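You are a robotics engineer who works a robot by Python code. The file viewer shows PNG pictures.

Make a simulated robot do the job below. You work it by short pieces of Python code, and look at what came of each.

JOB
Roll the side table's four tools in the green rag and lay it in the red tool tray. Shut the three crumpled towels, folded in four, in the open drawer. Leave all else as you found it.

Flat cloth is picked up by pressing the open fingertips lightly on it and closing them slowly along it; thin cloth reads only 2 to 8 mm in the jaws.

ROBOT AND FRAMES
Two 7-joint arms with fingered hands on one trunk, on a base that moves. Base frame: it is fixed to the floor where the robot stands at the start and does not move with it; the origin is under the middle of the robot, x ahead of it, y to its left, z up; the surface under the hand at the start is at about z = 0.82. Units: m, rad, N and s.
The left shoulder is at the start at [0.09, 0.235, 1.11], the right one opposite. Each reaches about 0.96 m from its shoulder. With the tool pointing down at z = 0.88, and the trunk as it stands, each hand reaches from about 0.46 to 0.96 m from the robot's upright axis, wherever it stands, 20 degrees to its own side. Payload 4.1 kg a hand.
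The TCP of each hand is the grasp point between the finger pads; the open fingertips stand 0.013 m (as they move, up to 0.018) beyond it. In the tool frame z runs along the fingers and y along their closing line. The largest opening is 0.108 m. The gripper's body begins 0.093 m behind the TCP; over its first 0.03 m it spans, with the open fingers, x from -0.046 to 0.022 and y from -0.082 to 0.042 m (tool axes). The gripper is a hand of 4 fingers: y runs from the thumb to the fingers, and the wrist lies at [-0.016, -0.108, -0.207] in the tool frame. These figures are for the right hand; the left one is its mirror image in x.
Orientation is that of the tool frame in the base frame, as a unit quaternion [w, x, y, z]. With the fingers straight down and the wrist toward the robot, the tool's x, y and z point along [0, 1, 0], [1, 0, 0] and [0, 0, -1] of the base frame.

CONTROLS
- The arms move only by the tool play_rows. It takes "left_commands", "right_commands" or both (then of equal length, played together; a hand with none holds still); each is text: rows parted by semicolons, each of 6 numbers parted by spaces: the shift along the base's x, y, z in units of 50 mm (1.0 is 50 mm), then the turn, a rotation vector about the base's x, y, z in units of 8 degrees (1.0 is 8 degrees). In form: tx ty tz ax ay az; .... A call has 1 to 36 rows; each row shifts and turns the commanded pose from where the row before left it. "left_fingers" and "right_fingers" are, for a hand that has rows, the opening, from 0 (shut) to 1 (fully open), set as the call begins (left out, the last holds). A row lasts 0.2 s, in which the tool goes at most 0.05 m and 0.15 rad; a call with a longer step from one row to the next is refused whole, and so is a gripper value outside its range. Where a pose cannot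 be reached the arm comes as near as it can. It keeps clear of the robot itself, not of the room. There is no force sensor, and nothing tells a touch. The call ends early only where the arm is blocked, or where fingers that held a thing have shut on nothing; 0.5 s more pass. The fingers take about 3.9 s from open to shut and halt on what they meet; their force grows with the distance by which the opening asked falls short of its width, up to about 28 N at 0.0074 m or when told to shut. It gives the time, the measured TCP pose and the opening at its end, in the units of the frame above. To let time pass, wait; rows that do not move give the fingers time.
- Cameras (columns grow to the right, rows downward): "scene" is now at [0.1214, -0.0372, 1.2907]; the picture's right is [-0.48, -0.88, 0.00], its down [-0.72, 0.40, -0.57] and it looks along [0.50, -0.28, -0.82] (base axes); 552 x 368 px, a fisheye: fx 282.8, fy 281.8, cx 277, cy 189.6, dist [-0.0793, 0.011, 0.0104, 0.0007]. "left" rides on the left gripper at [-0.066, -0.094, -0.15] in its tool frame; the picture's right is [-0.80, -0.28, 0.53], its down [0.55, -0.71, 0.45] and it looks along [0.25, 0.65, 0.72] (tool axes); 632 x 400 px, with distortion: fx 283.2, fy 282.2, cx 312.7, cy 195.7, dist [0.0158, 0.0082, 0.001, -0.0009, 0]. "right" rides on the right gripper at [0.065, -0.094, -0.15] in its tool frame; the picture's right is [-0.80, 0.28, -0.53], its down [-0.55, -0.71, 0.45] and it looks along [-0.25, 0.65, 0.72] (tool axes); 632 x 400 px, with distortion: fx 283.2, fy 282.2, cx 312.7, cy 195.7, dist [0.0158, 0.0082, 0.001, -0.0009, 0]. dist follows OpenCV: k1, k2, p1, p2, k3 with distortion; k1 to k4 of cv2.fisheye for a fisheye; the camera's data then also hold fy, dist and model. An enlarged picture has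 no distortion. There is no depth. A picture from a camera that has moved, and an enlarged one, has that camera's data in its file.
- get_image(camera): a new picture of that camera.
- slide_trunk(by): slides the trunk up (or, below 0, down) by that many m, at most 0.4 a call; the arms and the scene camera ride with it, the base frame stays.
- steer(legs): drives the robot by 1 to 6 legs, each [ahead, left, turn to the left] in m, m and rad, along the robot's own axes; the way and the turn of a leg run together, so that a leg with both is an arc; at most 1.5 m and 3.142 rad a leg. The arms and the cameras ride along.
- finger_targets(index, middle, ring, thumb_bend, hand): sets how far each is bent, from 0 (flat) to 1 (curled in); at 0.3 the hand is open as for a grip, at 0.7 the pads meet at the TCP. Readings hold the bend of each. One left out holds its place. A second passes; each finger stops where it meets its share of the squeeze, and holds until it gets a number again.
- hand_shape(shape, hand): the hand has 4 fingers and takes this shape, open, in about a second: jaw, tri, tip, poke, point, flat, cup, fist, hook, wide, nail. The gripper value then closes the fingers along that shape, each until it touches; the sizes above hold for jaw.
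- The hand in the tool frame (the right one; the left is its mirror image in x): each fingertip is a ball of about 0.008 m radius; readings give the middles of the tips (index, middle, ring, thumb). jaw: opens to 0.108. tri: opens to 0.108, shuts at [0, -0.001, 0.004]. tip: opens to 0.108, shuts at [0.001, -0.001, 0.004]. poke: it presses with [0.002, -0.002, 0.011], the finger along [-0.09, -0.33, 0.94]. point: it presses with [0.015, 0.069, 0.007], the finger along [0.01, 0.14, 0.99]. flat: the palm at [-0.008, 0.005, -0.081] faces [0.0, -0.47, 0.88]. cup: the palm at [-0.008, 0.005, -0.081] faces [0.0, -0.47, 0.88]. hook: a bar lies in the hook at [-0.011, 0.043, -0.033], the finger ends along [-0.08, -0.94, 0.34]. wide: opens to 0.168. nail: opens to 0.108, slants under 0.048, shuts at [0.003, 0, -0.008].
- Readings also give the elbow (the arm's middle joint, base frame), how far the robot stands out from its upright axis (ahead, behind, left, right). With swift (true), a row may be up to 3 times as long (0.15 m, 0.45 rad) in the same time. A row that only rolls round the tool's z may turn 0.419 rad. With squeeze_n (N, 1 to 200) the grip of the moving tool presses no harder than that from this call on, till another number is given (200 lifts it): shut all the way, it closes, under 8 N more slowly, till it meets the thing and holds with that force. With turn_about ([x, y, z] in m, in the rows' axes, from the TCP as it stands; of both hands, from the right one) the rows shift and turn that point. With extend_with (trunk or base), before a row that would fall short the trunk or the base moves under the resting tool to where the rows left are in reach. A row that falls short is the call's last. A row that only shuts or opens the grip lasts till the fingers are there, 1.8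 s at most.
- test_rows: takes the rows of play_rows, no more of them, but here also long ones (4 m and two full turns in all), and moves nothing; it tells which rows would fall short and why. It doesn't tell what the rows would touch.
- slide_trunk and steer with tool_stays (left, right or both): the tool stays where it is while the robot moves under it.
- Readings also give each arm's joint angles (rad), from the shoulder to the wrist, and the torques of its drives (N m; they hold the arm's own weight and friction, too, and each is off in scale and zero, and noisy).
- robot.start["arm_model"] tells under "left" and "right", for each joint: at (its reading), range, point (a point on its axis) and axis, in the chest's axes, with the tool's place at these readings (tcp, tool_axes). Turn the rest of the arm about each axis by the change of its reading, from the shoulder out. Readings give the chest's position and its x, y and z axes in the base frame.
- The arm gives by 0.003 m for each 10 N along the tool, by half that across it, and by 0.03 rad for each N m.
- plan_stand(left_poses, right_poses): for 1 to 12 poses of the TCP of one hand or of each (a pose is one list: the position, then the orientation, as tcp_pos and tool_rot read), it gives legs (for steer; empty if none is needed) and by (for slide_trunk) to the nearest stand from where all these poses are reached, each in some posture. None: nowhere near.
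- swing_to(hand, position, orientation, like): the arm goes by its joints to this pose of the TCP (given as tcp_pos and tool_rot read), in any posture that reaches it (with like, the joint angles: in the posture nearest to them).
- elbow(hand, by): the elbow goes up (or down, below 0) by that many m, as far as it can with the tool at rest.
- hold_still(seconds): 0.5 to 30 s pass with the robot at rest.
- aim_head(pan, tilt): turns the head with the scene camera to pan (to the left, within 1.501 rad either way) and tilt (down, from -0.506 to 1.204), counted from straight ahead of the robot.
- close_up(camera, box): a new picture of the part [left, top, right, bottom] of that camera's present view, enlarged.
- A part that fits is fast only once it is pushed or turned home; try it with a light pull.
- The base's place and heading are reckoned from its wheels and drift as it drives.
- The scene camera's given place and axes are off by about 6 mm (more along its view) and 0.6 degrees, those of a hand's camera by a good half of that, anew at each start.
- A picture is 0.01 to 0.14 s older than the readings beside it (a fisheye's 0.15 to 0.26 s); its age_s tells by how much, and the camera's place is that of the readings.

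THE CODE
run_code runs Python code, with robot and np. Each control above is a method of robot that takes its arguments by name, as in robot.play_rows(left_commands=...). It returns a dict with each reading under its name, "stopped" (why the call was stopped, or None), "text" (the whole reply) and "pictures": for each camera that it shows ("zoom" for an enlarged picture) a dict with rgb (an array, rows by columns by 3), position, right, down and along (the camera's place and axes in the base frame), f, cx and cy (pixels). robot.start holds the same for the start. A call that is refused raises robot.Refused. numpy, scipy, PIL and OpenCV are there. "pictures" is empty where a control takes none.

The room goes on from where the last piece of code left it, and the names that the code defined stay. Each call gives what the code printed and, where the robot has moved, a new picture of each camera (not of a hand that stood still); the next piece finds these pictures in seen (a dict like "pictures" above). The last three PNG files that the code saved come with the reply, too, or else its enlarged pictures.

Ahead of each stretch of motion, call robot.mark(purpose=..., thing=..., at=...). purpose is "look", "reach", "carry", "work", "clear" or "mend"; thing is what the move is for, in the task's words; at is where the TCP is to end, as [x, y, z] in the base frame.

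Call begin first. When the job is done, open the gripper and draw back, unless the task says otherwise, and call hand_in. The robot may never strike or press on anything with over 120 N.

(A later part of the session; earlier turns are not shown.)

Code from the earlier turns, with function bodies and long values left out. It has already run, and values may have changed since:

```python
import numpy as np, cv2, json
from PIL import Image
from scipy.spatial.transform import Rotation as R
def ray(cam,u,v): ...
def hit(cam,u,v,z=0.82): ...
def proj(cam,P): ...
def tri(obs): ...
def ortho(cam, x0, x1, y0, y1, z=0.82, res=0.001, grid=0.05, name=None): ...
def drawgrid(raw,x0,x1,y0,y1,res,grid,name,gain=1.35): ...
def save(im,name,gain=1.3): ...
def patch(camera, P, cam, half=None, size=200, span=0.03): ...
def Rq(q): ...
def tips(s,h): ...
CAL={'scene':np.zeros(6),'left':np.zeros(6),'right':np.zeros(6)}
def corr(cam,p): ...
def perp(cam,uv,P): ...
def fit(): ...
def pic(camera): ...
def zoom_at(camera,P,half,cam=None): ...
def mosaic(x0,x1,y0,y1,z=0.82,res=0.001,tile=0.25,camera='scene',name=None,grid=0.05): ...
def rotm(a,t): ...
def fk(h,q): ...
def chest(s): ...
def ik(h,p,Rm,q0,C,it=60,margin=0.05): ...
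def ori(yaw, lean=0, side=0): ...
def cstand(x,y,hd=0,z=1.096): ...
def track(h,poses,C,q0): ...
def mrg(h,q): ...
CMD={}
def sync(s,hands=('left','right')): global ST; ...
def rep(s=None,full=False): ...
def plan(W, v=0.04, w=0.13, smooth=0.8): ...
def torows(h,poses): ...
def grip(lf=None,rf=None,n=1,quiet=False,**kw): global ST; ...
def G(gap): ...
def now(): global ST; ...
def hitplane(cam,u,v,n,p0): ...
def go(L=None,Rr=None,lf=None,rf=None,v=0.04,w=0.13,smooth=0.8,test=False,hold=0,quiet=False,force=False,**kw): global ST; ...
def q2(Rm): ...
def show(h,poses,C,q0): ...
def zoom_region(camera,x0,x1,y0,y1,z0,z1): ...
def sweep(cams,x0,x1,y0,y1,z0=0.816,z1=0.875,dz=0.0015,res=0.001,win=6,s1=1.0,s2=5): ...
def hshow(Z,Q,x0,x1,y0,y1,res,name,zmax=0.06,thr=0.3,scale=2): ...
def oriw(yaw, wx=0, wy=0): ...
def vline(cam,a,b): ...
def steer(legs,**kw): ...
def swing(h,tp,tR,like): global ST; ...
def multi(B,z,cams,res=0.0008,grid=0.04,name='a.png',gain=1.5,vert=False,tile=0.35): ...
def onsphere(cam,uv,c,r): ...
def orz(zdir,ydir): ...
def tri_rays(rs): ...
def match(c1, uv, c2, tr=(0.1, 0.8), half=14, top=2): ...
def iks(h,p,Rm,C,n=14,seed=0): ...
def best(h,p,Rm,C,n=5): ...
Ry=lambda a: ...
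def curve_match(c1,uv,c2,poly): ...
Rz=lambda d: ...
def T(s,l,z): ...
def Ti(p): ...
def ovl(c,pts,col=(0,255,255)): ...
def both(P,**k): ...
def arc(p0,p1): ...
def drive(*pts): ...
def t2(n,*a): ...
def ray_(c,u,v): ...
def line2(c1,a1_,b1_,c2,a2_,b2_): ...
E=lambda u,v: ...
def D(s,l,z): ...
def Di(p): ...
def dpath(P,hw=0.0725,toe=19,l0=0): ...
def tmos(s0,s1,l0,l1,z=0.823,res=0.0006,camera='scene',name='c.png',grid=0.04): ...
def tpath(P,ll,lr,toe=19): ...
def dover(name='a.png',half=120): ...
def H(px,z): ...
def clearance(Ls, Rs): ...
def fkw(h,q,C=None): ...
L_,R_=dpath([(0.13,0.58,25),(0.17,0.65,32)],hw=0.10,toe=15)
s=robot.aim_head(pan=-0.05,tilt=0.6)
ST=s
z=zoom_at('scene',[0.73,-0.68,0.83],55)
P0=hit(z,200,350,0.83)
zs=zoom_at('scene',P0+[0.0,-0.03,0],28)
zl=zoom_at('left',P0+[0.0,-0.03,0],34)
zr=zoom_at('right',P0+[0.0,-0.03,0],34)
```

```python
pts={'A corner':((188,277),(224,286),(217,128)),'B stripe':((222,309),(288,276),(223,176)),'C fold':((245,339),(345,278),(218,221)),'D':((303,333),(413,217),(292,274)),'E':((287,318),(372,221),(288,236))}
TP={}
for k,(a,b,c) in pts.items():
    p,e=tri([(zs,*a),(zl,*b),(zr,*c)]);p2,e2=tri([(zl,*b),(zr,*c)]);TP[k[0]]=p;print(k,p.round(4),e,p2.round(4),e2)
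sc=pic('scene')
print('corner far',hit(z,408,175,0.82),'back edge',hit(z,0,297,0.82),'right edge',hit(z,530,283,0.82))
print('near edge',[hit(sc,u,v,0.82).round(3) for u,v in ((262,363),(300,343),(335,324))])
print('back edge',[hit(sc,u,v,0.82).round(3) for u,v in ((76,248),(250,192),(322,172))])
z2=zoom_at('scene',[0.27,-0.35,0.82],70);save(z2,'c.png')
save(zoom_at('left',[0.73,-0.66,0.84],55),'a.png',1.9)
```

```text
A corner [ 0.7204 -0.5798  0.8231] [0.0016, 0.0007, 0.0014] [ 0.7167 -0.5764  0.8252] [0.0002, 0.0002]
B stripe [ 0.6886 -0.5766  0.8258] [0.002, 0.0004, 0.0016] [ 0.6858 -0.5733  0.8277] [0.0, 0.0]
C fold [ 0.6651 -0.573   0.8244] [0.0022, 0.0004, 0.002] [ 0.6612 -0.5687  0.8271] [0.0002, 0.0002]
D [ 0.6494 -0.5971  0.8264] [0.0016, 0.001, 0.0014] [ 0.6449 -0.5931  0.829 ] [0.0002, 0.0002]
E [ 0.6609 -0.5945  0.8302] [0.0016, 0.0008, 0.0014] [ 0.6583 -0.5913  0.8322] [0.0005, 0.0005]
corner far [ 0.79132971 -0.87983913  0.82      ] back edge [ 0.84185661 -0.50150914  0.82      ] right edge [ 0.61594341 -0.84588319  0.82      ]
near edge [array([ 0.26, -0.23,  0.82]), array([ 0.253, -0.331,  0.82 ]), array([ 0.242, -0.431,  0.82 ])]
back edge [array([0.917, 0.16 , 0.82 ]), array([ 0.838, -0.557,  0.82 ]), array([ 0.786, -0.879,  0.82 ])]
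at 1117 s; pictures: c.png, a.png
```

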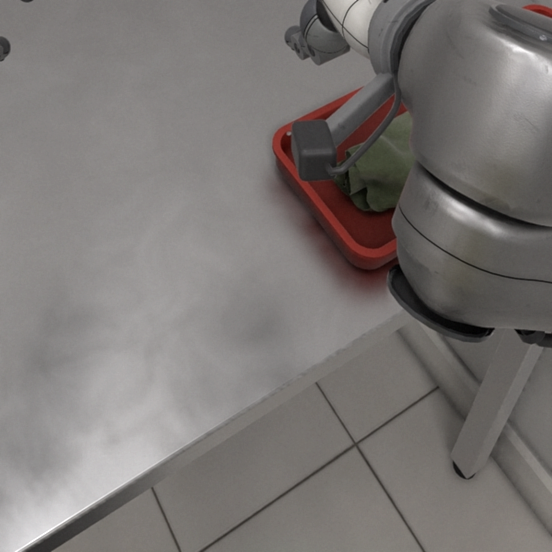

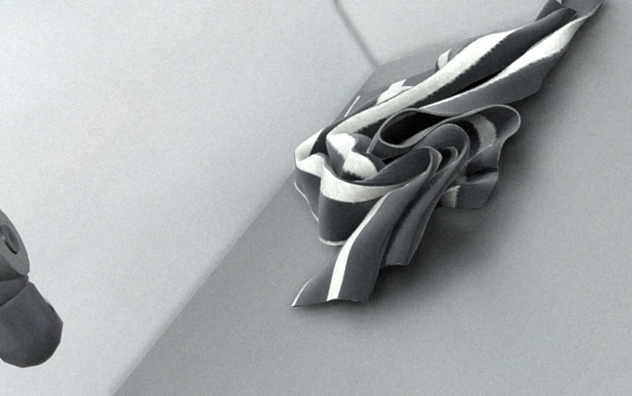

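```python
qL=np.array(ST['left_joint angles']);C0=chest(ST);b0=np.array(ST['robot x, y, heading'])
def moved(p,Rm,b1,b0=None):
    b0=np.array(ST['robot x, y, heading']) if b0 is None else b0
    Rz=R.from_euler('z',b1[2]-b0[2]).as_matrix(); return Rz@(np.array(p)-[b0[0],b0[1],0])+[b1[0],b1[1],0], Rz@Rm
for b in ((0.0,-0.12,-50),(0.0,-0.12,-60),(-0.02,-0.15,-52),(0.02,-0.12,-45)):
    b1=np.array([b[0],b[1],np.radians(b[2])]);C=cstand(*b1,1.215)
    p0,R0=moved(*CMD['left'][:2],b1)
    W=[(p0,R0),(np.array([0.62,-0.56,0.98]),ori(-90,15)),(np.array([0.697,-0.598,0.89]),ori(-100,3)),(np.array([0.697,-0.598,0.8325]),ori(-100,3)),(np.array([0.66,-0.56,1.0]),ori(-90,15)),(np.array([0.58,-0.48,1.2]),ori(-75,30))]
    print(b,'R elbow',moved(ST['right_elbow'],np.eye(3),b1)[0].round(2),'R tcp',moved(ST['right_tcp_pos'],np.eye(3),b1)[0].round(2))
    for (p,Rm),(q,e,P) in zip(W,track('left',W,C,qL)):
        P,A=fkw('left',q,C);print('  ',p.round(2),'err %.3f'%e,q.round(2),'elb',P[3].round(2),'wrist',(P[5]-0.05*A[5]).round(2),(P[5]+0.1*A[5]).round(2))
```

```text
(0.0, -0.12, -50) R elbow [-0.16 -0.65  1.  ] R tcp [ 0.29 -0.63  1.03]
   [ 0.44 -0.5   1.03] err 0.000 [ 1.12  1.04 -1.52  2.41 -0.1  -1.3   1.71] elb [ 0.62 -0.08  1.17] wrist [ 0.38 -0.33  1.19] [ 0.38 -0.28  1.06]
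   [ 0.62 -0.56  0.98] err 0.000 [ 1.52  1.13 -1.92  1.75  0.62 -0.13  1.15] elb [ 0.62 -0.09  1.29] wrist [ 0.66 -0.43  1.19] [ 0.59 -0.35  1.08]
   [ 0.7  -0.6   0.89] err 0.000 [ 1.39  0.77 -1.98  0.81 -0.21  0.63  1.87] elb [ 0.59 -0.2   1.2 ] wrist [ 0.71 -0.52  1.12] [ 0.78 -0.42  1.03]
   [ 0.7  -0.6   0.83] err 0.000 [ 1.28  0.69 -1.93  0.68 -0.19  0.64  1.79] elb [ 0.58 -0.21  1.16] wrist [ 0.72 -0.52  1.06] [ 0.77 -0.41  0.97]
   [ 0.66 -0.56  1.  ] err 0.000 [ 1.52  1.12 -1.92  1.43 -0.34  0.22  2.1 ] elb [ 0.62 -0.09  1.29] wrist [ 0.65 -0.43  1.21] [ 0.73 -0.35  1.1 ]
   [ 0.58 -0.48  1.2 ] err 0.000 [ 2.07  1.49 -2.21  2.19  0.18 -0.39  1.83] elb [0.57 0.04 1.41] wrist [ 0.54 -0.31  1.37] [ 0.56 -0.24  1.24]
(0.0, -0.12, -60) R elbow [-0.25 -0.61  1.  ] R tcp [ 0.2  -0.67  1.03]
   [ 0.37 -0.58  1.03] err 0.000 [ 1.12  1.04 -1.52  2.41 -0.1  -1.3   1.71] elb [ 0.62 -0.19  1.17] wrist [ 0.34 -0.4   1.19] [ 0.34 -0.34  1.06]
   [ 0.62 -0.56  0.98] err 0.000 [ 1.39  1.4  -1.85  1.87  0.52 -0.16  1.19] elb [ 0.63 -0.09  1.29] wrist [ 0.65 -0.43  1.19] [ 0.6  -0.34  1.08]
   [ 0.7  -0.6   0.89] err 0.000 [ 1.36  1.07 -2.    1.07 -0.17  0.5   1.83] elb [ 0.62 -0.2   1.23] wrist [ 0.71 -0.52  1.12] [ 0.77 -0.42  1.03]
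   [ 0.7  -0.6   0.83] err 0.000 [ 1.23  1.   -1.93  0.98 -0.14  0.49  1.74] elb [ 0.61 -0.21  1.19] wrist [ 0.72 -0.52  1.07] [ 0.76 -0.41  0.97]
   [ 0.66 -0.56  1.  ] err 0.000 [ 1.48  1.4  -1.96  1.59 -0.27  0.15  2.  ] elb [ 0.63 -0.1   1.3 ] wrist [ 0.66 -0.43  1.21] [ 0.72 -0.35  1.1 ]
   [ 0.58 -0.48  1.2 ] err 0.000 [ 2.04  1.8  -2.16  2.34  0.4  -0.49  1.51] elb [0.59 0.05 1.37] wrist [ 0.55 -0.3   1.37] [ 0.53 -0.25  1.23]
(-0.02, -0.15, -52) R elbow [-0.2  -0.67  1.  ] R tcp [ 0.25 -0.67  1.03]
   [ 0.41 -0.55  1.03] err 0.000 [ 1.12  1.04 -1.52  2.41 -0.1  -1.3   1.71] elb [ 0.6  -0.13  1.17] wrist [ 0.35 -0.38  1.19] [ 0.35 -0.32  1.06]
   [ 0.62 -0.56  0.98] err 0.000 [ 1.51  1.25 -1.95  1.79  0.59 -0.08  1.14] elb [ 0.6  -0.09  1.3 ] wrist [ 0.66 -0.43  1.19] [ 0.59 -0.35  1.08]
   [ 0.7  -0.6   0.89] err 0.000 [ 1.4   0.89 -2.05  0.93 -0.1   0.59  1.76] elb [ 0.58 -0.21  1.22] wrist [ 0.72 -0.52  1.12] [ 0.77 -0.41  1.03]
   [ 0.7  -0.6   0.83] err 0.000 [ 1.28  0.82 -2.    0.82 -0.07  0.59  1.69] elb [ 0.58 -0.22  1.17] wrist [ 0.72 -0.52  1.07] [ 0.76 -0.41  0.97]
   [ 0.66 -0.56  1.  ] err 0.000 [ 1.5   1.24 -1.94  1.5  -0.21  0.22  1.93] elb [ 0.6  -0.1   1.29] wrist [ 0.66 -0.43  1.21] [ 0.71 -0.34  1.1 ]
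   [ 0.58 -0.48  1.2 ] err 0.000 [ 2.05  1.65 -2.19  2.24  0.29 -0.36  1.64] elb [0.55 0.05 1.39] wrist [ 0.55 -0.3   1.37] [ 0.54 -0.25  1.23]
(0.02, -0.12, -45) R elbow [-0.1  -0.66  1.  ] R tcp [ 0.35 -0.61  1.03]
   [ 0.5  -0.46  1.03] err 0.000 [ 1.12  1.04 -1.52  2.41 -0.1  -1.3   1.71] elb [ 0.63 -0.03  1.17] wrist [ 0.42 -0.3   1.19] [ 0.41 -0.24  1.06]
   [ 0.62 -0.56  0.98] err 0.000 [ 1.54  1.   -1.9   1.73  0.65 -0.16  1.14] elb [ 0.63 -0.09  1.29] wrist [ 0.66 -0.43  1.19] [ 0.59 -0.35  1.08]
   [ 0.7  -0.6   0.89] err 0.000 [ 1.4   0.63 -1.92  0.74 -0.32  0.66  1.94] elb [ 0.59 -0.2   1.19] wrist [ 0.71 -0.52  1.12] [ 0.78 -0.42  1.03]
   [ 0.7  -0.6   0.83] err 0.000 [ 1.29  0.55 -1.88  0.6  -0.29  0.67  1.85] elb [ 0.58 -0.21  1.14] wrist [ 0.71 -0.52  1.06] [ 0.77 -0.42  0.97]
   [ 0.66 -0.56  1.  ] err 0.000 [ 1.55  0.99 -1.9   1.39 -0.45  0.23  2.22] elb [ 0.63 -0.09  1.29] wrist [ 0.65 -0.43  1.2 ] [ 0.74 -0.35  1.11]
   [ 0.58 -0.48  1.2 ] err 0.000 [ 2.26  1.27 -2.43  2.09 -0.23 -0.32  2.38] elb [0.56 0.02 1.47] wrist [ 0.51 -0.31  1.36] [ 0.61 -0.24  1.26]
at 1117 s; pictures: none, as the robot has not moved
```

```python
robot.mark(purpose='reach',thing='black towel',at=[0.697,-0.598,0.8325])
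drive((0.0,-0.13,-55))
s=robot.aim_head(pan=0.3,tilt=0.6);ST=s
zs=zoom_at('scene',P0+[0.0,-0.03,0],32);save(zs,'a.png',1.6)
print(proj(zs,np.array([TP['A'],TP['B'],TP['C']])).round())
```

```text
[[0.0957, -0.0194, -0.4019]]
l [0.4066, -0.5568, 1.0295] err [0.0, 0.0, 0.0] 0.0deg gap 0.0266 q [1.13, 1.05, -1.52, 2.42, -0.1, -1.31, 1.71] elb [0.62, -0.15, 1.18]
r [0.2395, -0.6688, 1.0283] err [0.0, 0.0, 0.0] 0.0deg gap 0.0251 q [0.61, 0.76, -0.9, 2.42, -0.07, -1.4, 1.13] elb [-0.21, -0.64, 1.0]
t 1119.1 stopped None base [-0.0012, -0.1302, -0.971] chest z 1.215
[[188. 280.]
 [222. 317.]
 [245. 352.]]
at 1120 s; pictures: scene, right, left, a.png
```

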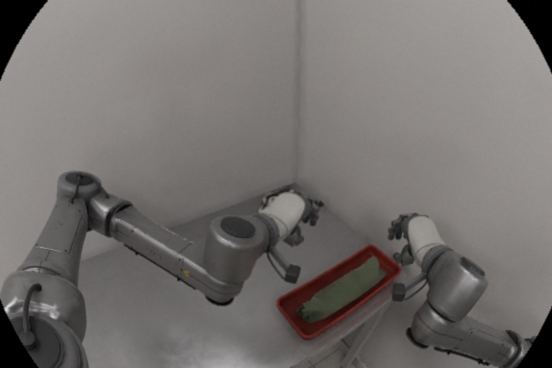

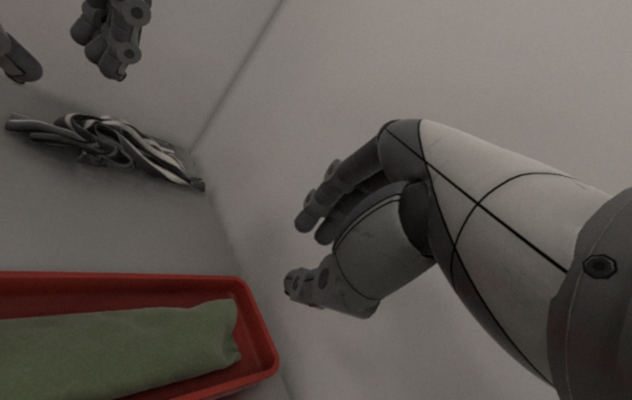

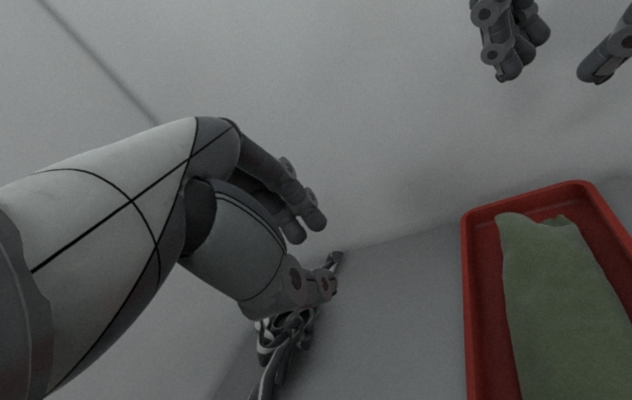

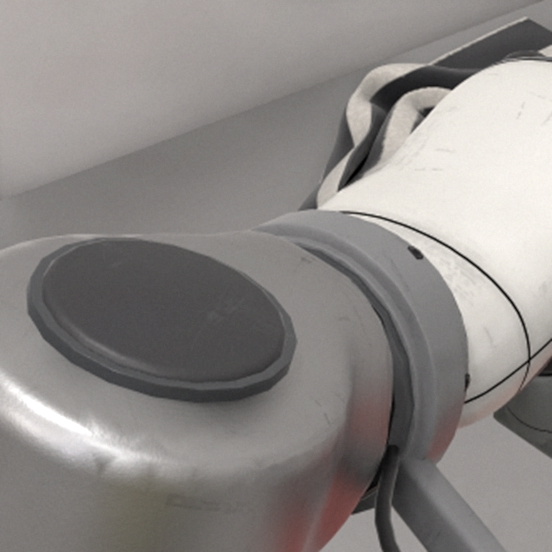

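```python
go([(np.array([0.60,-0.56,0.97]),ori(-90,15)),(np.array([0.69,-0.575,0.895]),ori(-100,3))],None,v=0.035)
zs=zoom_at('scene',P0+[0.0,-0.03,0],32);zl=zoom_at('left',P0+[0.0,-0.02,0],80);zr=zoom_at('right',P0+[0.0,-0.03,0],34)
save(zs,'a.png',1.6);save([zl,zr],'b.png',1.9)
for c in (zs,zl,zr): print(proj(c,np.array([TP['A'],TP['B'],TP['C']])).round().tolist())
```

```text
l [0.6909, -0.5735, 0.8956] err [0.9, 1.5, 0.6] 0.3deg gap 0.0266 q [1.64, 0.97, -2.47, 1.32, 0.58, 0.4, 1.28] elb [0.6, -0.21, 1.3]
r [0.2398, -0.6672, 1.0292] err [0.3, 1.6, 0.9] 0.1deg gap 0.0251 q [0.61, 0.76, -0.9, 2.43, -0.07, -1.41, 1.13] elb [-0.21, -0.64, 1.0]
t 1123.1 stopped None base [-0.0012, -0.1301, -0.969] chest z 1.2143
[[189.0, 279.0], [222.0, 316.0], [246.0, 351.0]]
[[287.0, 309.0], [358.0, 257.0], [419.0, 222.0]]
[[137.0, 116.0], [122.0, 164.0], [98.0, 211.0]]
at 1123 s; pictures: scene, left, a.png, b.png
```

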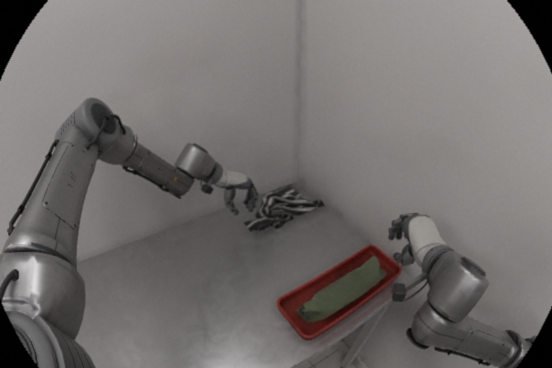

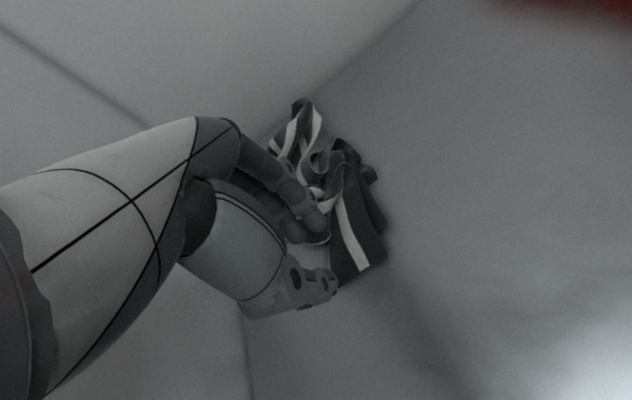

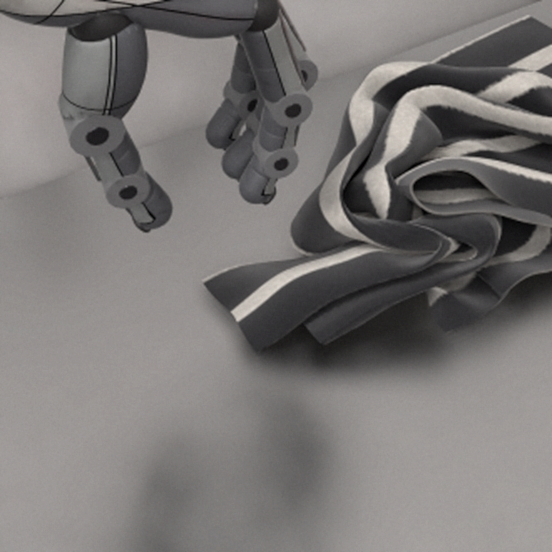

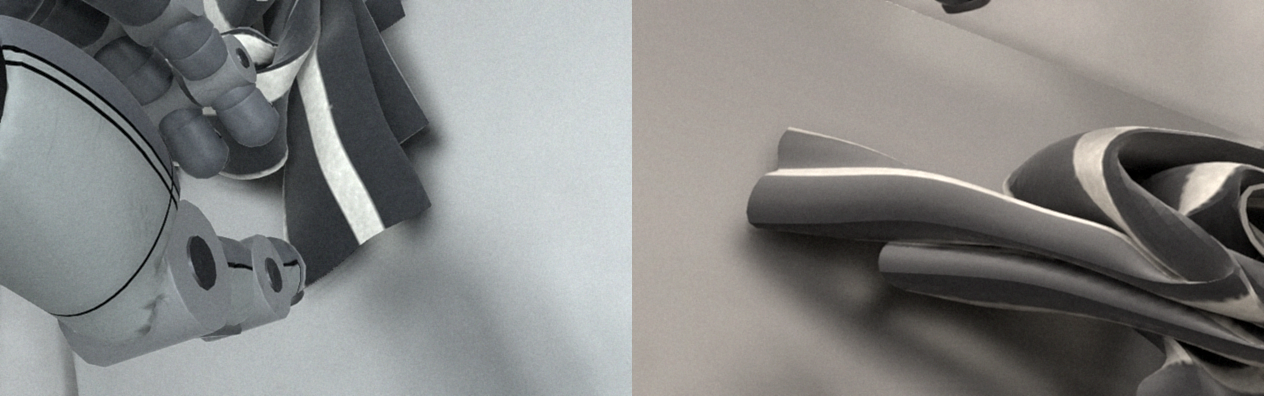

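```python
pts={'A':[(zs,204,281),(zr,157,127)],'B':[(zs,236,318),(zl,372,236),(zr,136,173)],'C':[(zs,258,352),(zl,430,207),(zr,119,224)],'D':[(zs,322,344),(zl,428,122),(zr,250,272)]}
for k,o in pts.items():
    p,e=tri(o);TP[k]=p;print(k,p.round(4),e)
st_l=[(372,236),(355,200),(338,170),(322,130),(312,90),(311,60)]
st_r=[(136,173),(180,171),(240,172),(290,174),(330,185),(380,201),(440,217),(490,230)]
st_s=[(236,318),(255,299),(280,280),(300,269),(330,259),(360,251),(385,249)]
try:
    print(curve_match(zl,st_l,zr,st_r)); print(curve_match(zl,st_l,zs,st_s))
except Exception as e: print(e)
print('selvage r',[hit(zr,u,v,0.823).round(3).tolist() for u,v in ((157,127),(200,137),(245,152),(272,163))])
print('selvage s',[hit(zs,u,v,0.823).round(3).tolist() for u,v in ((204,281),(225,269),(250,264),(280,260))])
print('left silhouette',[[hit(zl,u,v,zz).round(3).tolist() for zz in (0.823,0.835)] for u,v in ((286,240),(283,200),(286,160),(288,110))])
```

```text
A [ 0.7124 -0.5828  0.8259] [0.0, 0.0]
B [ 0.6801 -0.5781  0.8289] [0.0005, 0.0006, 0.0002]
C [ 0.6594 -0.5754  0.8255] [0.0006, 0.0013, 0.0008]
D [ 0.6411 -0.5962  0.8317] [0.0002, 0.0009, 0.0007]
too many values to unpack (expected 3)
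selvage r [[0.718, -0.584, 0.823], [0.719, -0.592, 0.823], [0.718, -0.6, 0.823], [0.716, -0.606, 0.823]]
selvage s [[0.715, -0.584, 0.823], [0.716, -0.596, 0.823], [0.712, -0.607, 0.823], [0.705, -0.619, 0.823]]
left silhouette [[[0.708, -0.601, 0.823], [0.705, -0.594, 0.835]], [[0.701, -0.616, 0.823], [0.698, -0.607, 0.835]], [[0.692, -0.629, 0.823], [0.689, -0.62, 0.835]], [[0.68, -0.648, 0.823], [0.678, -0.638, 0.835]]]
at 1123 s; pictures: none, as the robot has not moved
```

```python
for uv in st_l: print(uv,curve_match(zl,uv,zr,st_r),curve_match(zl,uv,zs,st_s))
print([p.round(4).tolist() for p in tips(ST,'left')])
print('loop behind',hit(zl,250,178,0.823),hit(zs,300,252,0.823))
```

```text
(372, 236) (array([ 0.68 , -0.578,  0.829]), [0.0004, 0.0004], array([136., 173.])) (array([ 0.68 , -0.578,  0.829]), [0.0006, 0.0006], array([236., 318.]))
(355, 200) (array([ 0.676, -0.588,  0.836]), [0.0, 0.0], array([199., 171.])) (array([ 0.676, -0.586,  0.839]), [0.0001, 0.0001], array([254., 300.]))
(338, 170) (array([ 0.674, -0.598,  0.841]), [0.0001, 0.0001], array([261., 173.])) (array([ 0.674, -0.596,  0.844]), [0.0001, 0.0001], array([276., 283.]))
(322, 130) (array([ 0.67 , -0.612,  0.845]), [0.0, 0.0], array([344., 189.])) (array([ 0.67 , -0.609,  0.848]), [0.0, 0.0], array([306., 267.]))
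(312, 90) (array([ 0.664, -0.626,  0.848]), [0.0, 0.0], array([421., 212.])) (array([ 0.664, -0.624,  0.851]), [0.0, 0.0], array([341., 256.]))
(311, 60) (array([ 0.657, -0.634,  0.852]), [0.0, 0.0], array([468., 224.])) (array([ 0.657, -0.632,  0.854]), [0.0, 0.0], array([366., 251.]))
[[0.6782, -0.5926, 0.8928], [0.6969, -0.5958, 0.8928], [0.7137, -0.6002, 0.8964], [0.6961, -0.553, 0.8914]]
loop behind [ 0.70828386 -0.6342468   0.823     ] [ 0.70408421 -0.62907712  0.823     ]
at 1123 s; pictures: none, as the robot has not moved
```

```python
Rp=ori(-101,5)
go([(np.array([0.6945,-0.603,0.868]),Rp),(np.array([0.6945,-0.608,0.845]),Rp),(np.array([0.6945,-0.608,0.8335]),Rp)],None,lf=G(0.025),v=0.012)
print([p.round(4).tolist() for p in tips(ST,'left')])
Pc=np.array([0.695,-0.605,0.83])
zs=zoom_at('scene',Pc,22);zl=zoom_at('left',Pc,70);zr=zoom_at('right',Pc,34)
save(zs,'a.png',1.6);save([zl,zr],'b.png',1.9)
```

```text
l [0.695, -0.607, 0.8355] err [0.5, 1.0, 2.0] 0.3deg gap 0.0255 q [1.42, 0.86, -2.28, 1.06, 0.47, 0.44, 1.33] elb [0.59, -0.23, 1.22]
r [0.2394, -0.6673, 1.0293] err [-0.1, 1.5, 1.0] 0.2deg gap 0.0251 q [0.61, 0.76, -0.9, 2.43, -0.07, -1.4, 1.13] elb [-0.21, -0.64, 1.0]
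t 1125.1 stopped None base [-0.0012, -0.1301, -0.969] chest z 1.2157
[[0.6827, -0.6248, 0.8328], [0.7011, -0.6284, 0.8336], [0.7174, -0.6328, 0.8369], [0.6993, -0.5874, 0.8308]]
at 1125 s; pictures: scene, left, a.png, b.png
```

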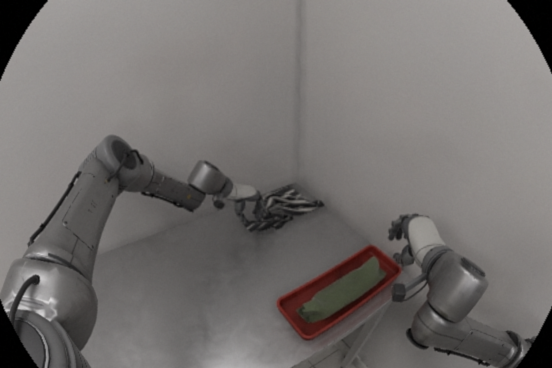

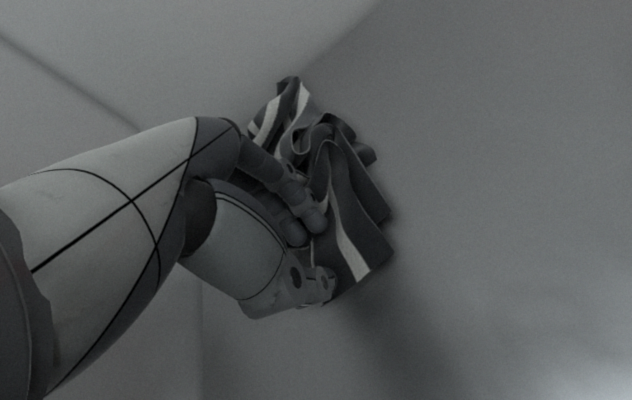

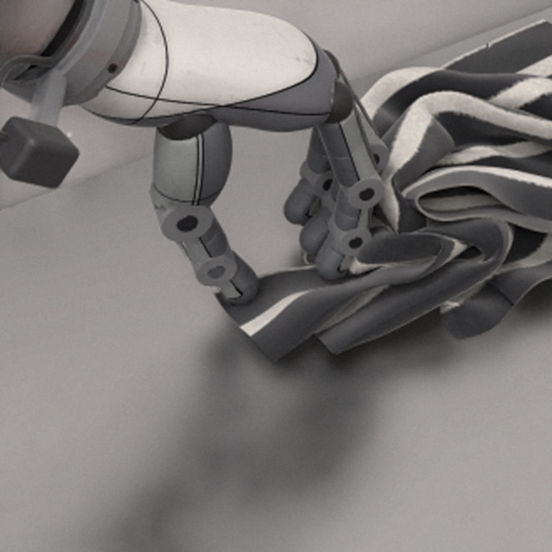

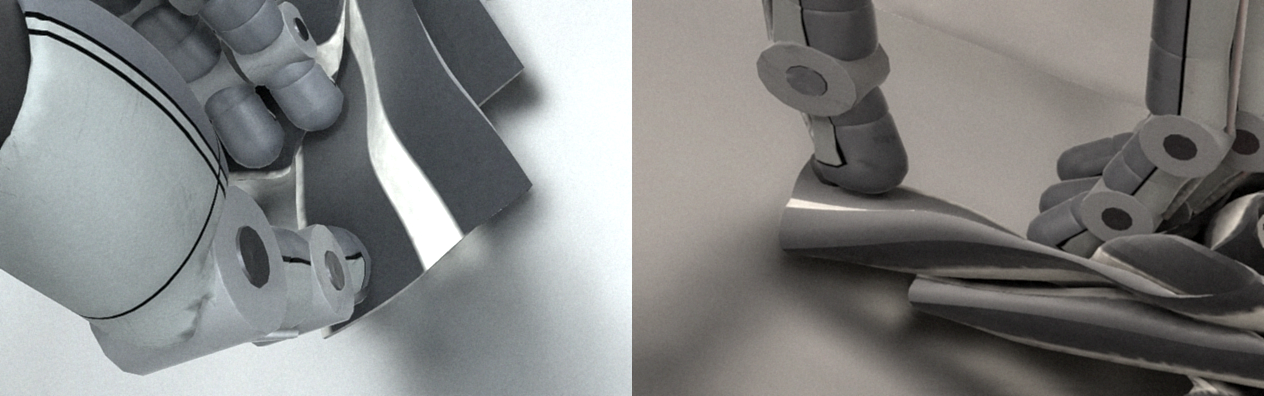

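```python
tp=tips(ST,'left')
zl2=zoom_at('left',tp[0]*0.6+tp[3]*0.4,40)
im=np.clip(zl2['rgb']*1.9,0,255).astype(np.uint8).copy()
for p in tp:
    u,v=proj(zl2,[p[0],p[1],0.823])[0];cv2.circle(im,(int(u),int(v)),3,(255,0,0),-1)
    u,v=proj(zl2,p)[0];cv2.circle(im,(int(u),int(v)),3,(0,255,0),-1)
Image.fromarray(im).resize((1264,792),Image.BICUBIC).save('b.png')
print('selvage',[hit(zl,u,v,0.823).round(4).tolist() for u,v in ((326,337),(302,228),(299,180),(299,148))])
print('loop edge',[hit(zl,u,v,0.823).round(4).tolist() for u,v in ((232,178),(262,178),(292,172))])
print('stripe',[hit(zl,u,v,0.832).round(4).tolist() for u,v in ((445,255),(400,180),(375,120))])
zs=zoom_at('scene',tp[0],12);save(zs,'a.png',1.8)
```

```text
selvage [[0.7106, -0.5801, 0.823], [0.7039, -0.6068, 0.823], [0.6987, -0.6188, 0.823], [0.6944, -0.6269, 0.823]]
loop edge [[0.7151, -0.6348, 0.823], [0.7073, -0.6276, 0.823], [0.6993, -0.6223, 0.823]]
stripe [[0.6765, -0.5717, 0.832], [0.6754, -0.5924, 0.832], [0.6723, -0.6097, 0.832]]
at 1125 s; pictures: b.png, a.png
```

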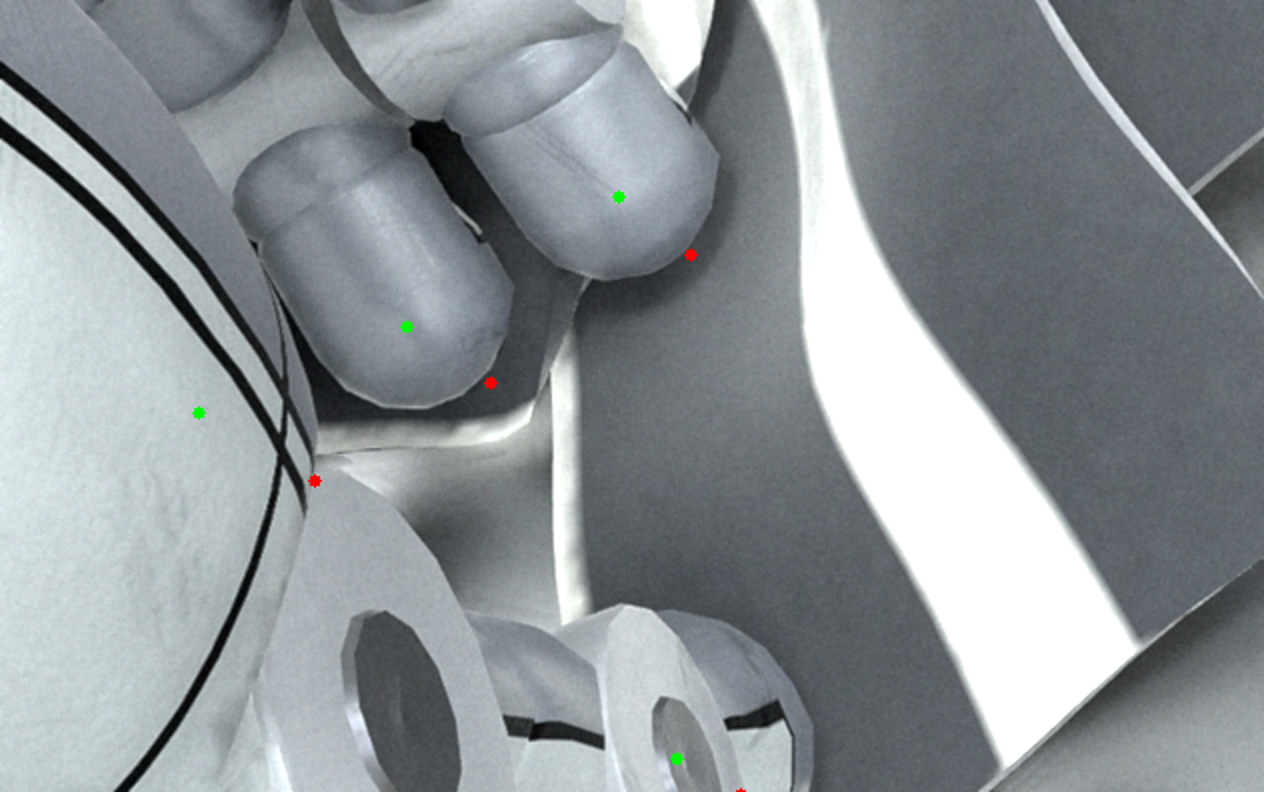

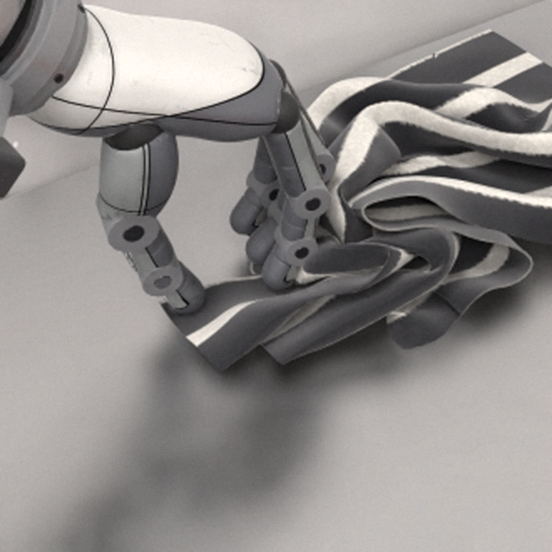

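```python
go([(np.array([0.6945,-0.608,0.8310]),ori(-101,3.5))],None,v=0.004,quiet=True)
print([p.round(4).tolist() for p in tips(ST,'left')])
grip(0,None,n=1,squeeze_n=15)
Pc=np.array([0.695,-0.605,0.83])
zs=zoom_at('scene',Pc,22);zl=zoom_at('left',Pc,60);zr=zoom_at('right',Pc,34)
save(zs,'a.png',1.6);save([zl,zr],'b.png',1.9)
```

```text
[[0.6826, -0.6249, 0.8315], [0.701, -0.6285, 0.8323], [0.7173, -0.633, 0.8355], [0.6995, -0.5879, 0.8308]]
l [0.6959, -0.6074, 0.8349] err [1.4, 0.6, 3.9] 0.4deg gap 0.0 q [1.42, 0.85, -2.29, 1.03, 0.41, 0.46, 1.4] elb [0.59, -0.24, 1.22]
   tips [[-0.0088, 0.0064, 0.0044], [0.0101, 0.0032, 0.0051], [0.0265, 0.0013, 0.0015], [-0.0021, -0.0097, 0.0043]] bend [0.7, 0.71, 0.71, 0.7] tq [24.17, 6.73, 2.18, -1.01, 0.31, 0.07, -0.02]
r [0.2395, -0.6675, 1.0291] err [0.0, 1.3, 0.8] 0.2deg gap 0.0251 q [0.61, 0.76, -0.9, 2.43, -0.07, -1.4, 1.13] elb [-0.21, -0.64, 1.0]
   tips [[0.0081, 0.0208, 0.0042], [-0.0105, 0.021, 0.0041], [-0.028, 0.0208, -0.0006], [-0.0011, -0.0206, 0.0033]] bend [0.6, 0.6, 0.6, 0.61] tq [14.58, 7.13, 6.78, 5.07, -1.47, 0.51, 0.12]
t 1128.1 stopped None base [-0.0012, -0.1301, -0.969] chest z 1.2149
at 1128 s; pictures: scene, left, a.png, b.png
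```

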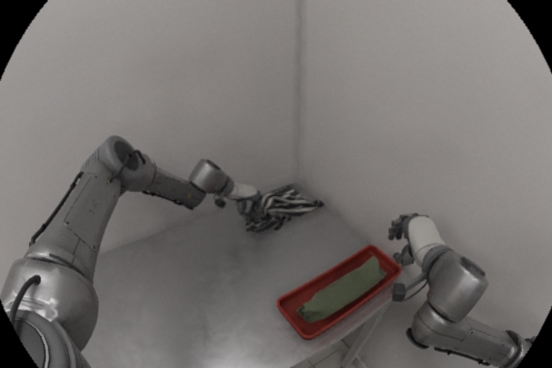

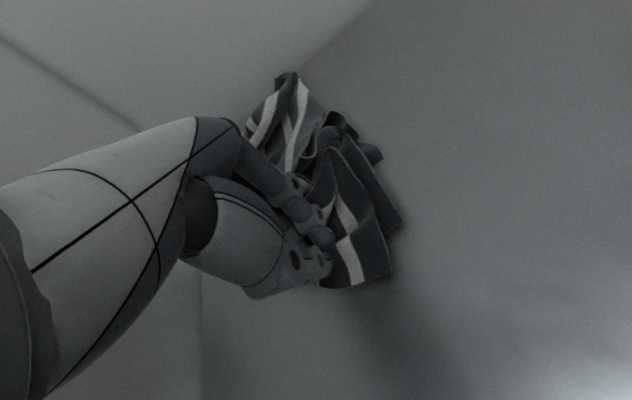

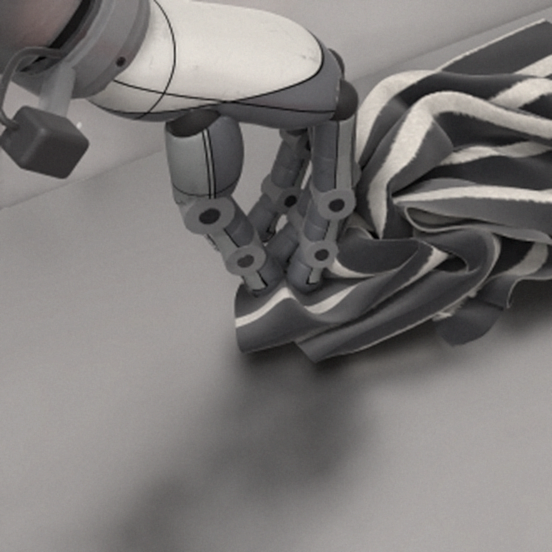

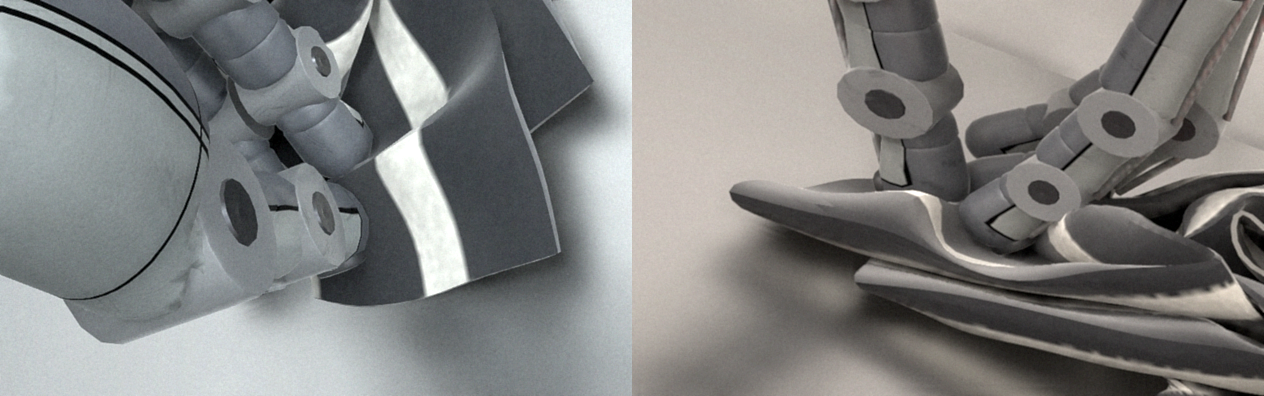

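```python
robot.mark(purpose='carry',thing='black towel',at=[0.64,-0.52,1.0])
go([(np.array([0.694,-0.605,0.85]),ori(-101,4)),(np.array([0.68,-0.58,0.92]),ori(-98,10)),(np.array([0.655,-0.545,0.98]),ori(-92,16))],None,v=0.022)
Pc=np.array([0.67,-0.58,0.91])
zs=zoom_at('scene',Pc,50);zl=zoom_at('left',np.array(ST['left_tcp_pos'])+[0,0,-0.03],110);zr=zoom_at('right',Pc,80)
save(zs,'a.png',1.6);save([zl,zr],'b.png',1.9)
```

```text
l [0.656, -0.5435, 0.9804] err [1.0, 1.5, 0.4] 0.3deg gap 0.0 q [1.48, 1.34, -1.97, 1.72, 0.31, 0.05, 1.37] elb [0.62, -0.08, 1.3]
r [0.2403, -0.6678, 1.0287] err [0.8, 1.0, 0.4] 0.1deg gap 0.0251 q [0.61, 0.76, -0.9, 2.42, -0.07, -1.4, 1.13] elb [-0.21, -0.64, 1.0]
t 1130.6 stopped None base [-0.0012, -0.1301, -0.969] chest z 1.2149
at 1131 s; pictures: scene, left, a.png, b.png
```

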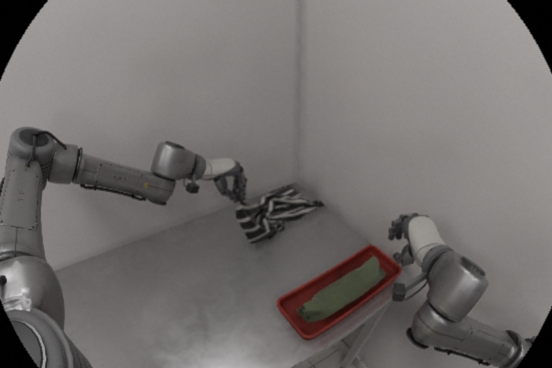

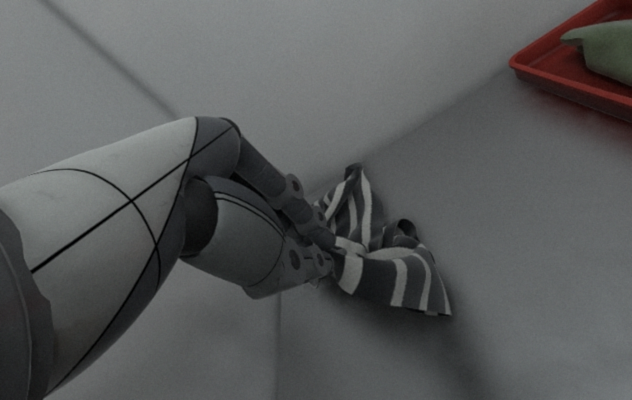

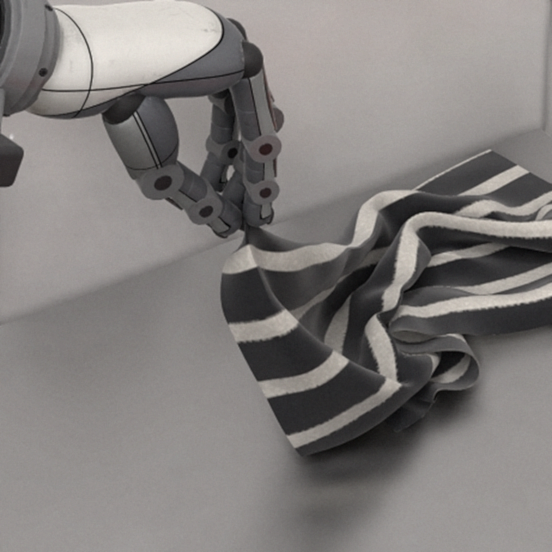

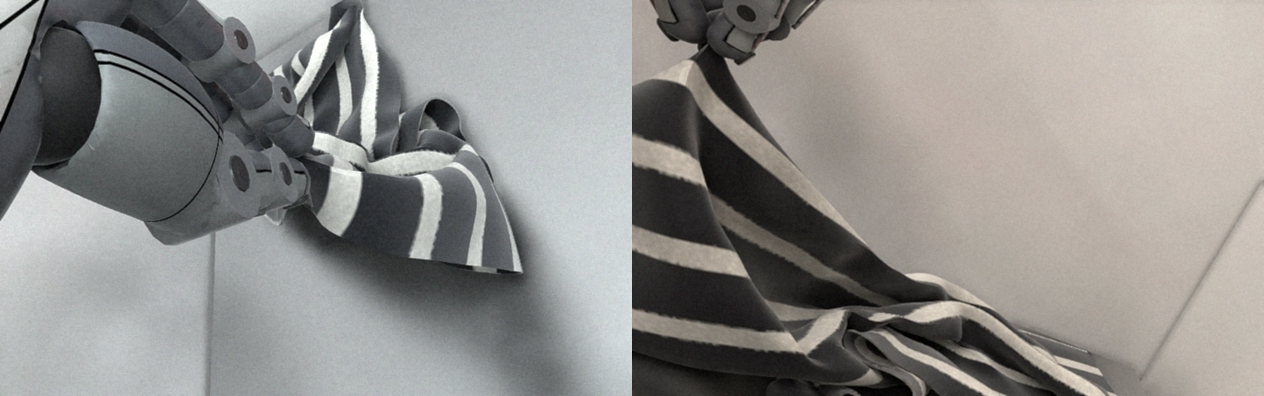

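```python
robot.mark(purpose='carry',thing='black towel',at=[0.39,0.05,1.15])
go([(np.array([0.64,-0.565,1.07]),ori(-88,20)),(np.array([0.625,-0.595,1.15]),ori(-85,24))],None,v=0.03,quiet=True)
drive((-0.378,-0.095,-6.5))
s=robot.aim_head(pan=0.0,tilt=0.62);ST=s
Pl=np.array(ST['left_tcp_pos'])
zs=zoom_at('scene',Pl+[0.03,-0.03,-0.17],80);zl=zoom_at('left',Pl+[0,0,-0.08],150);zr=zoom_at('right',Pl+[0,0,-0.17],150)
save(zs,'a.png',1.6);save([zl,zr],'b.png',1.9)
```

```text
[[-0.3517, -0.1692, 0.8556]]
l [0.3748, 0.081, 1.1499] err [0.0, 0.0, 0.0] 0.0deg gap 0.0 q [1.9, 1.36, -2.12, 1.86, 0.47, -0.12, 1.49] elb [-0.03, 0.4, 1.39]
r [0.1796, -0.259, 1.0284] err [0.0, 0.0, 0.0] 0.0deg gap 0.0251 q [0.61, 0.76, -0.9, 2.42, -0.07, -1.4, 1.13] elb [-0.13, -0.58, 1.0]
t 1136.8 stopped None base [-0.3853, -0.0869, -0.111] chest z 1.2149
at 1138 s; pictures: scene, right, left, a.png, b.png
```

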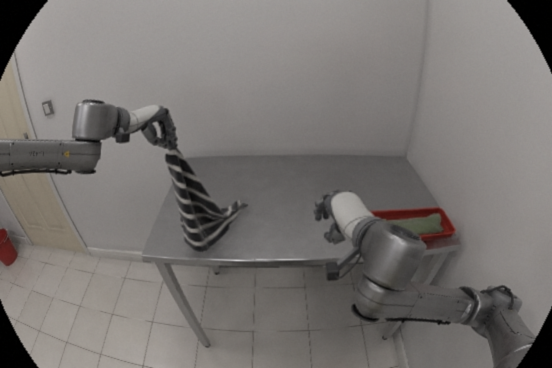

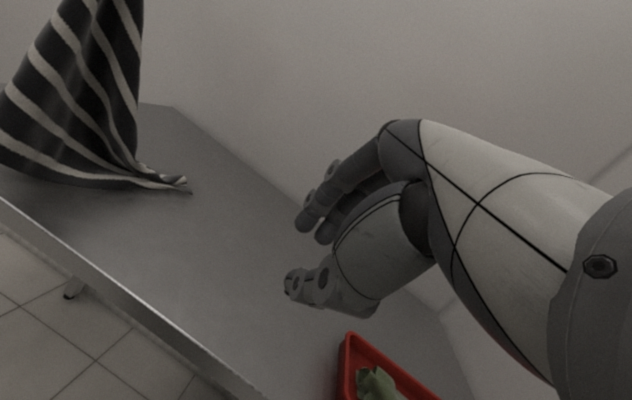

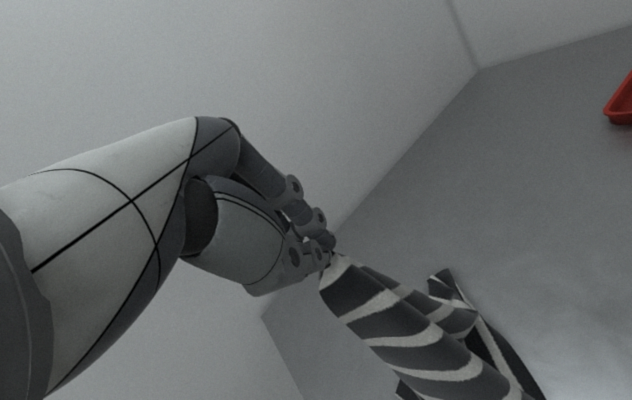

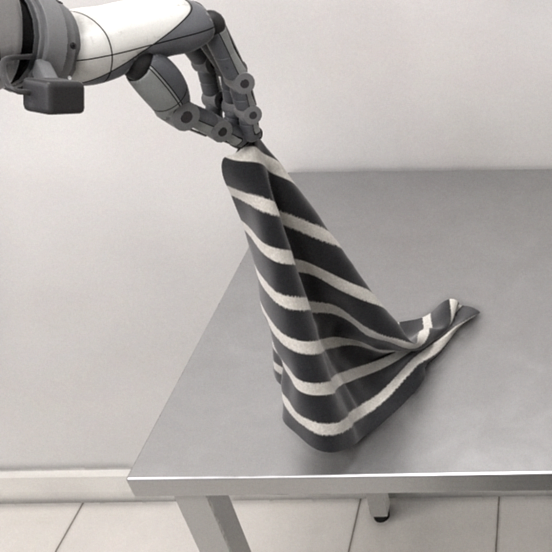

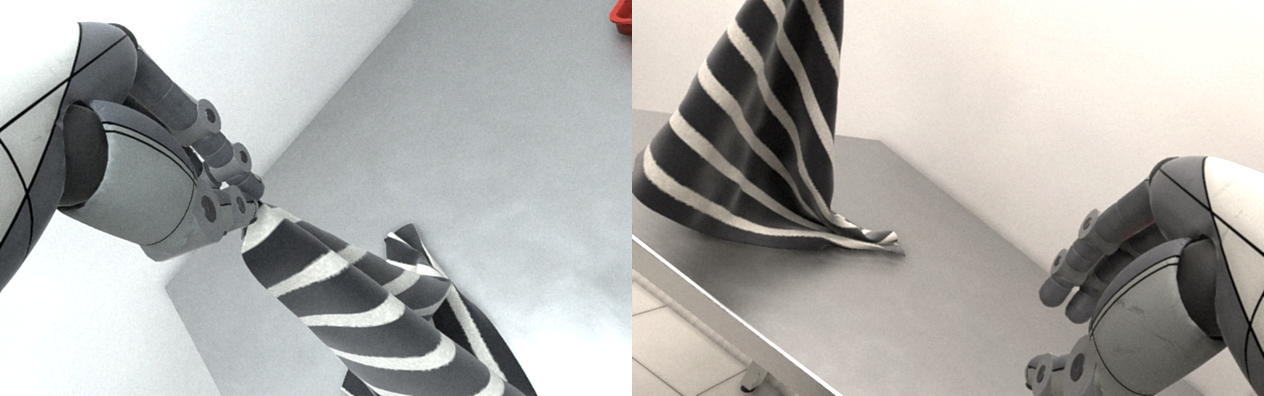

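```python
cl=pic('left')
zl=corr(robot.close_up(camera='left',box=[310,240,560,398])['pictures']['zoom'],CAL['left'])
zs=zoom_at('scene',[0.38,0.07,0.93],42)
save(zs,'a.png',1.6);save(cv2.resize(zl['rgb'],None,fx=1.6,fy=1.6),'b.png',1.9)
ze=zoom_at('scene',[0.27,-0.05,0.82],110);save(ze,'c.png')
print(zl['rgb'].shape)
```

```text
(396, 632, 3)
at 1139 s; pictures: a.png, b.png, c.png
```

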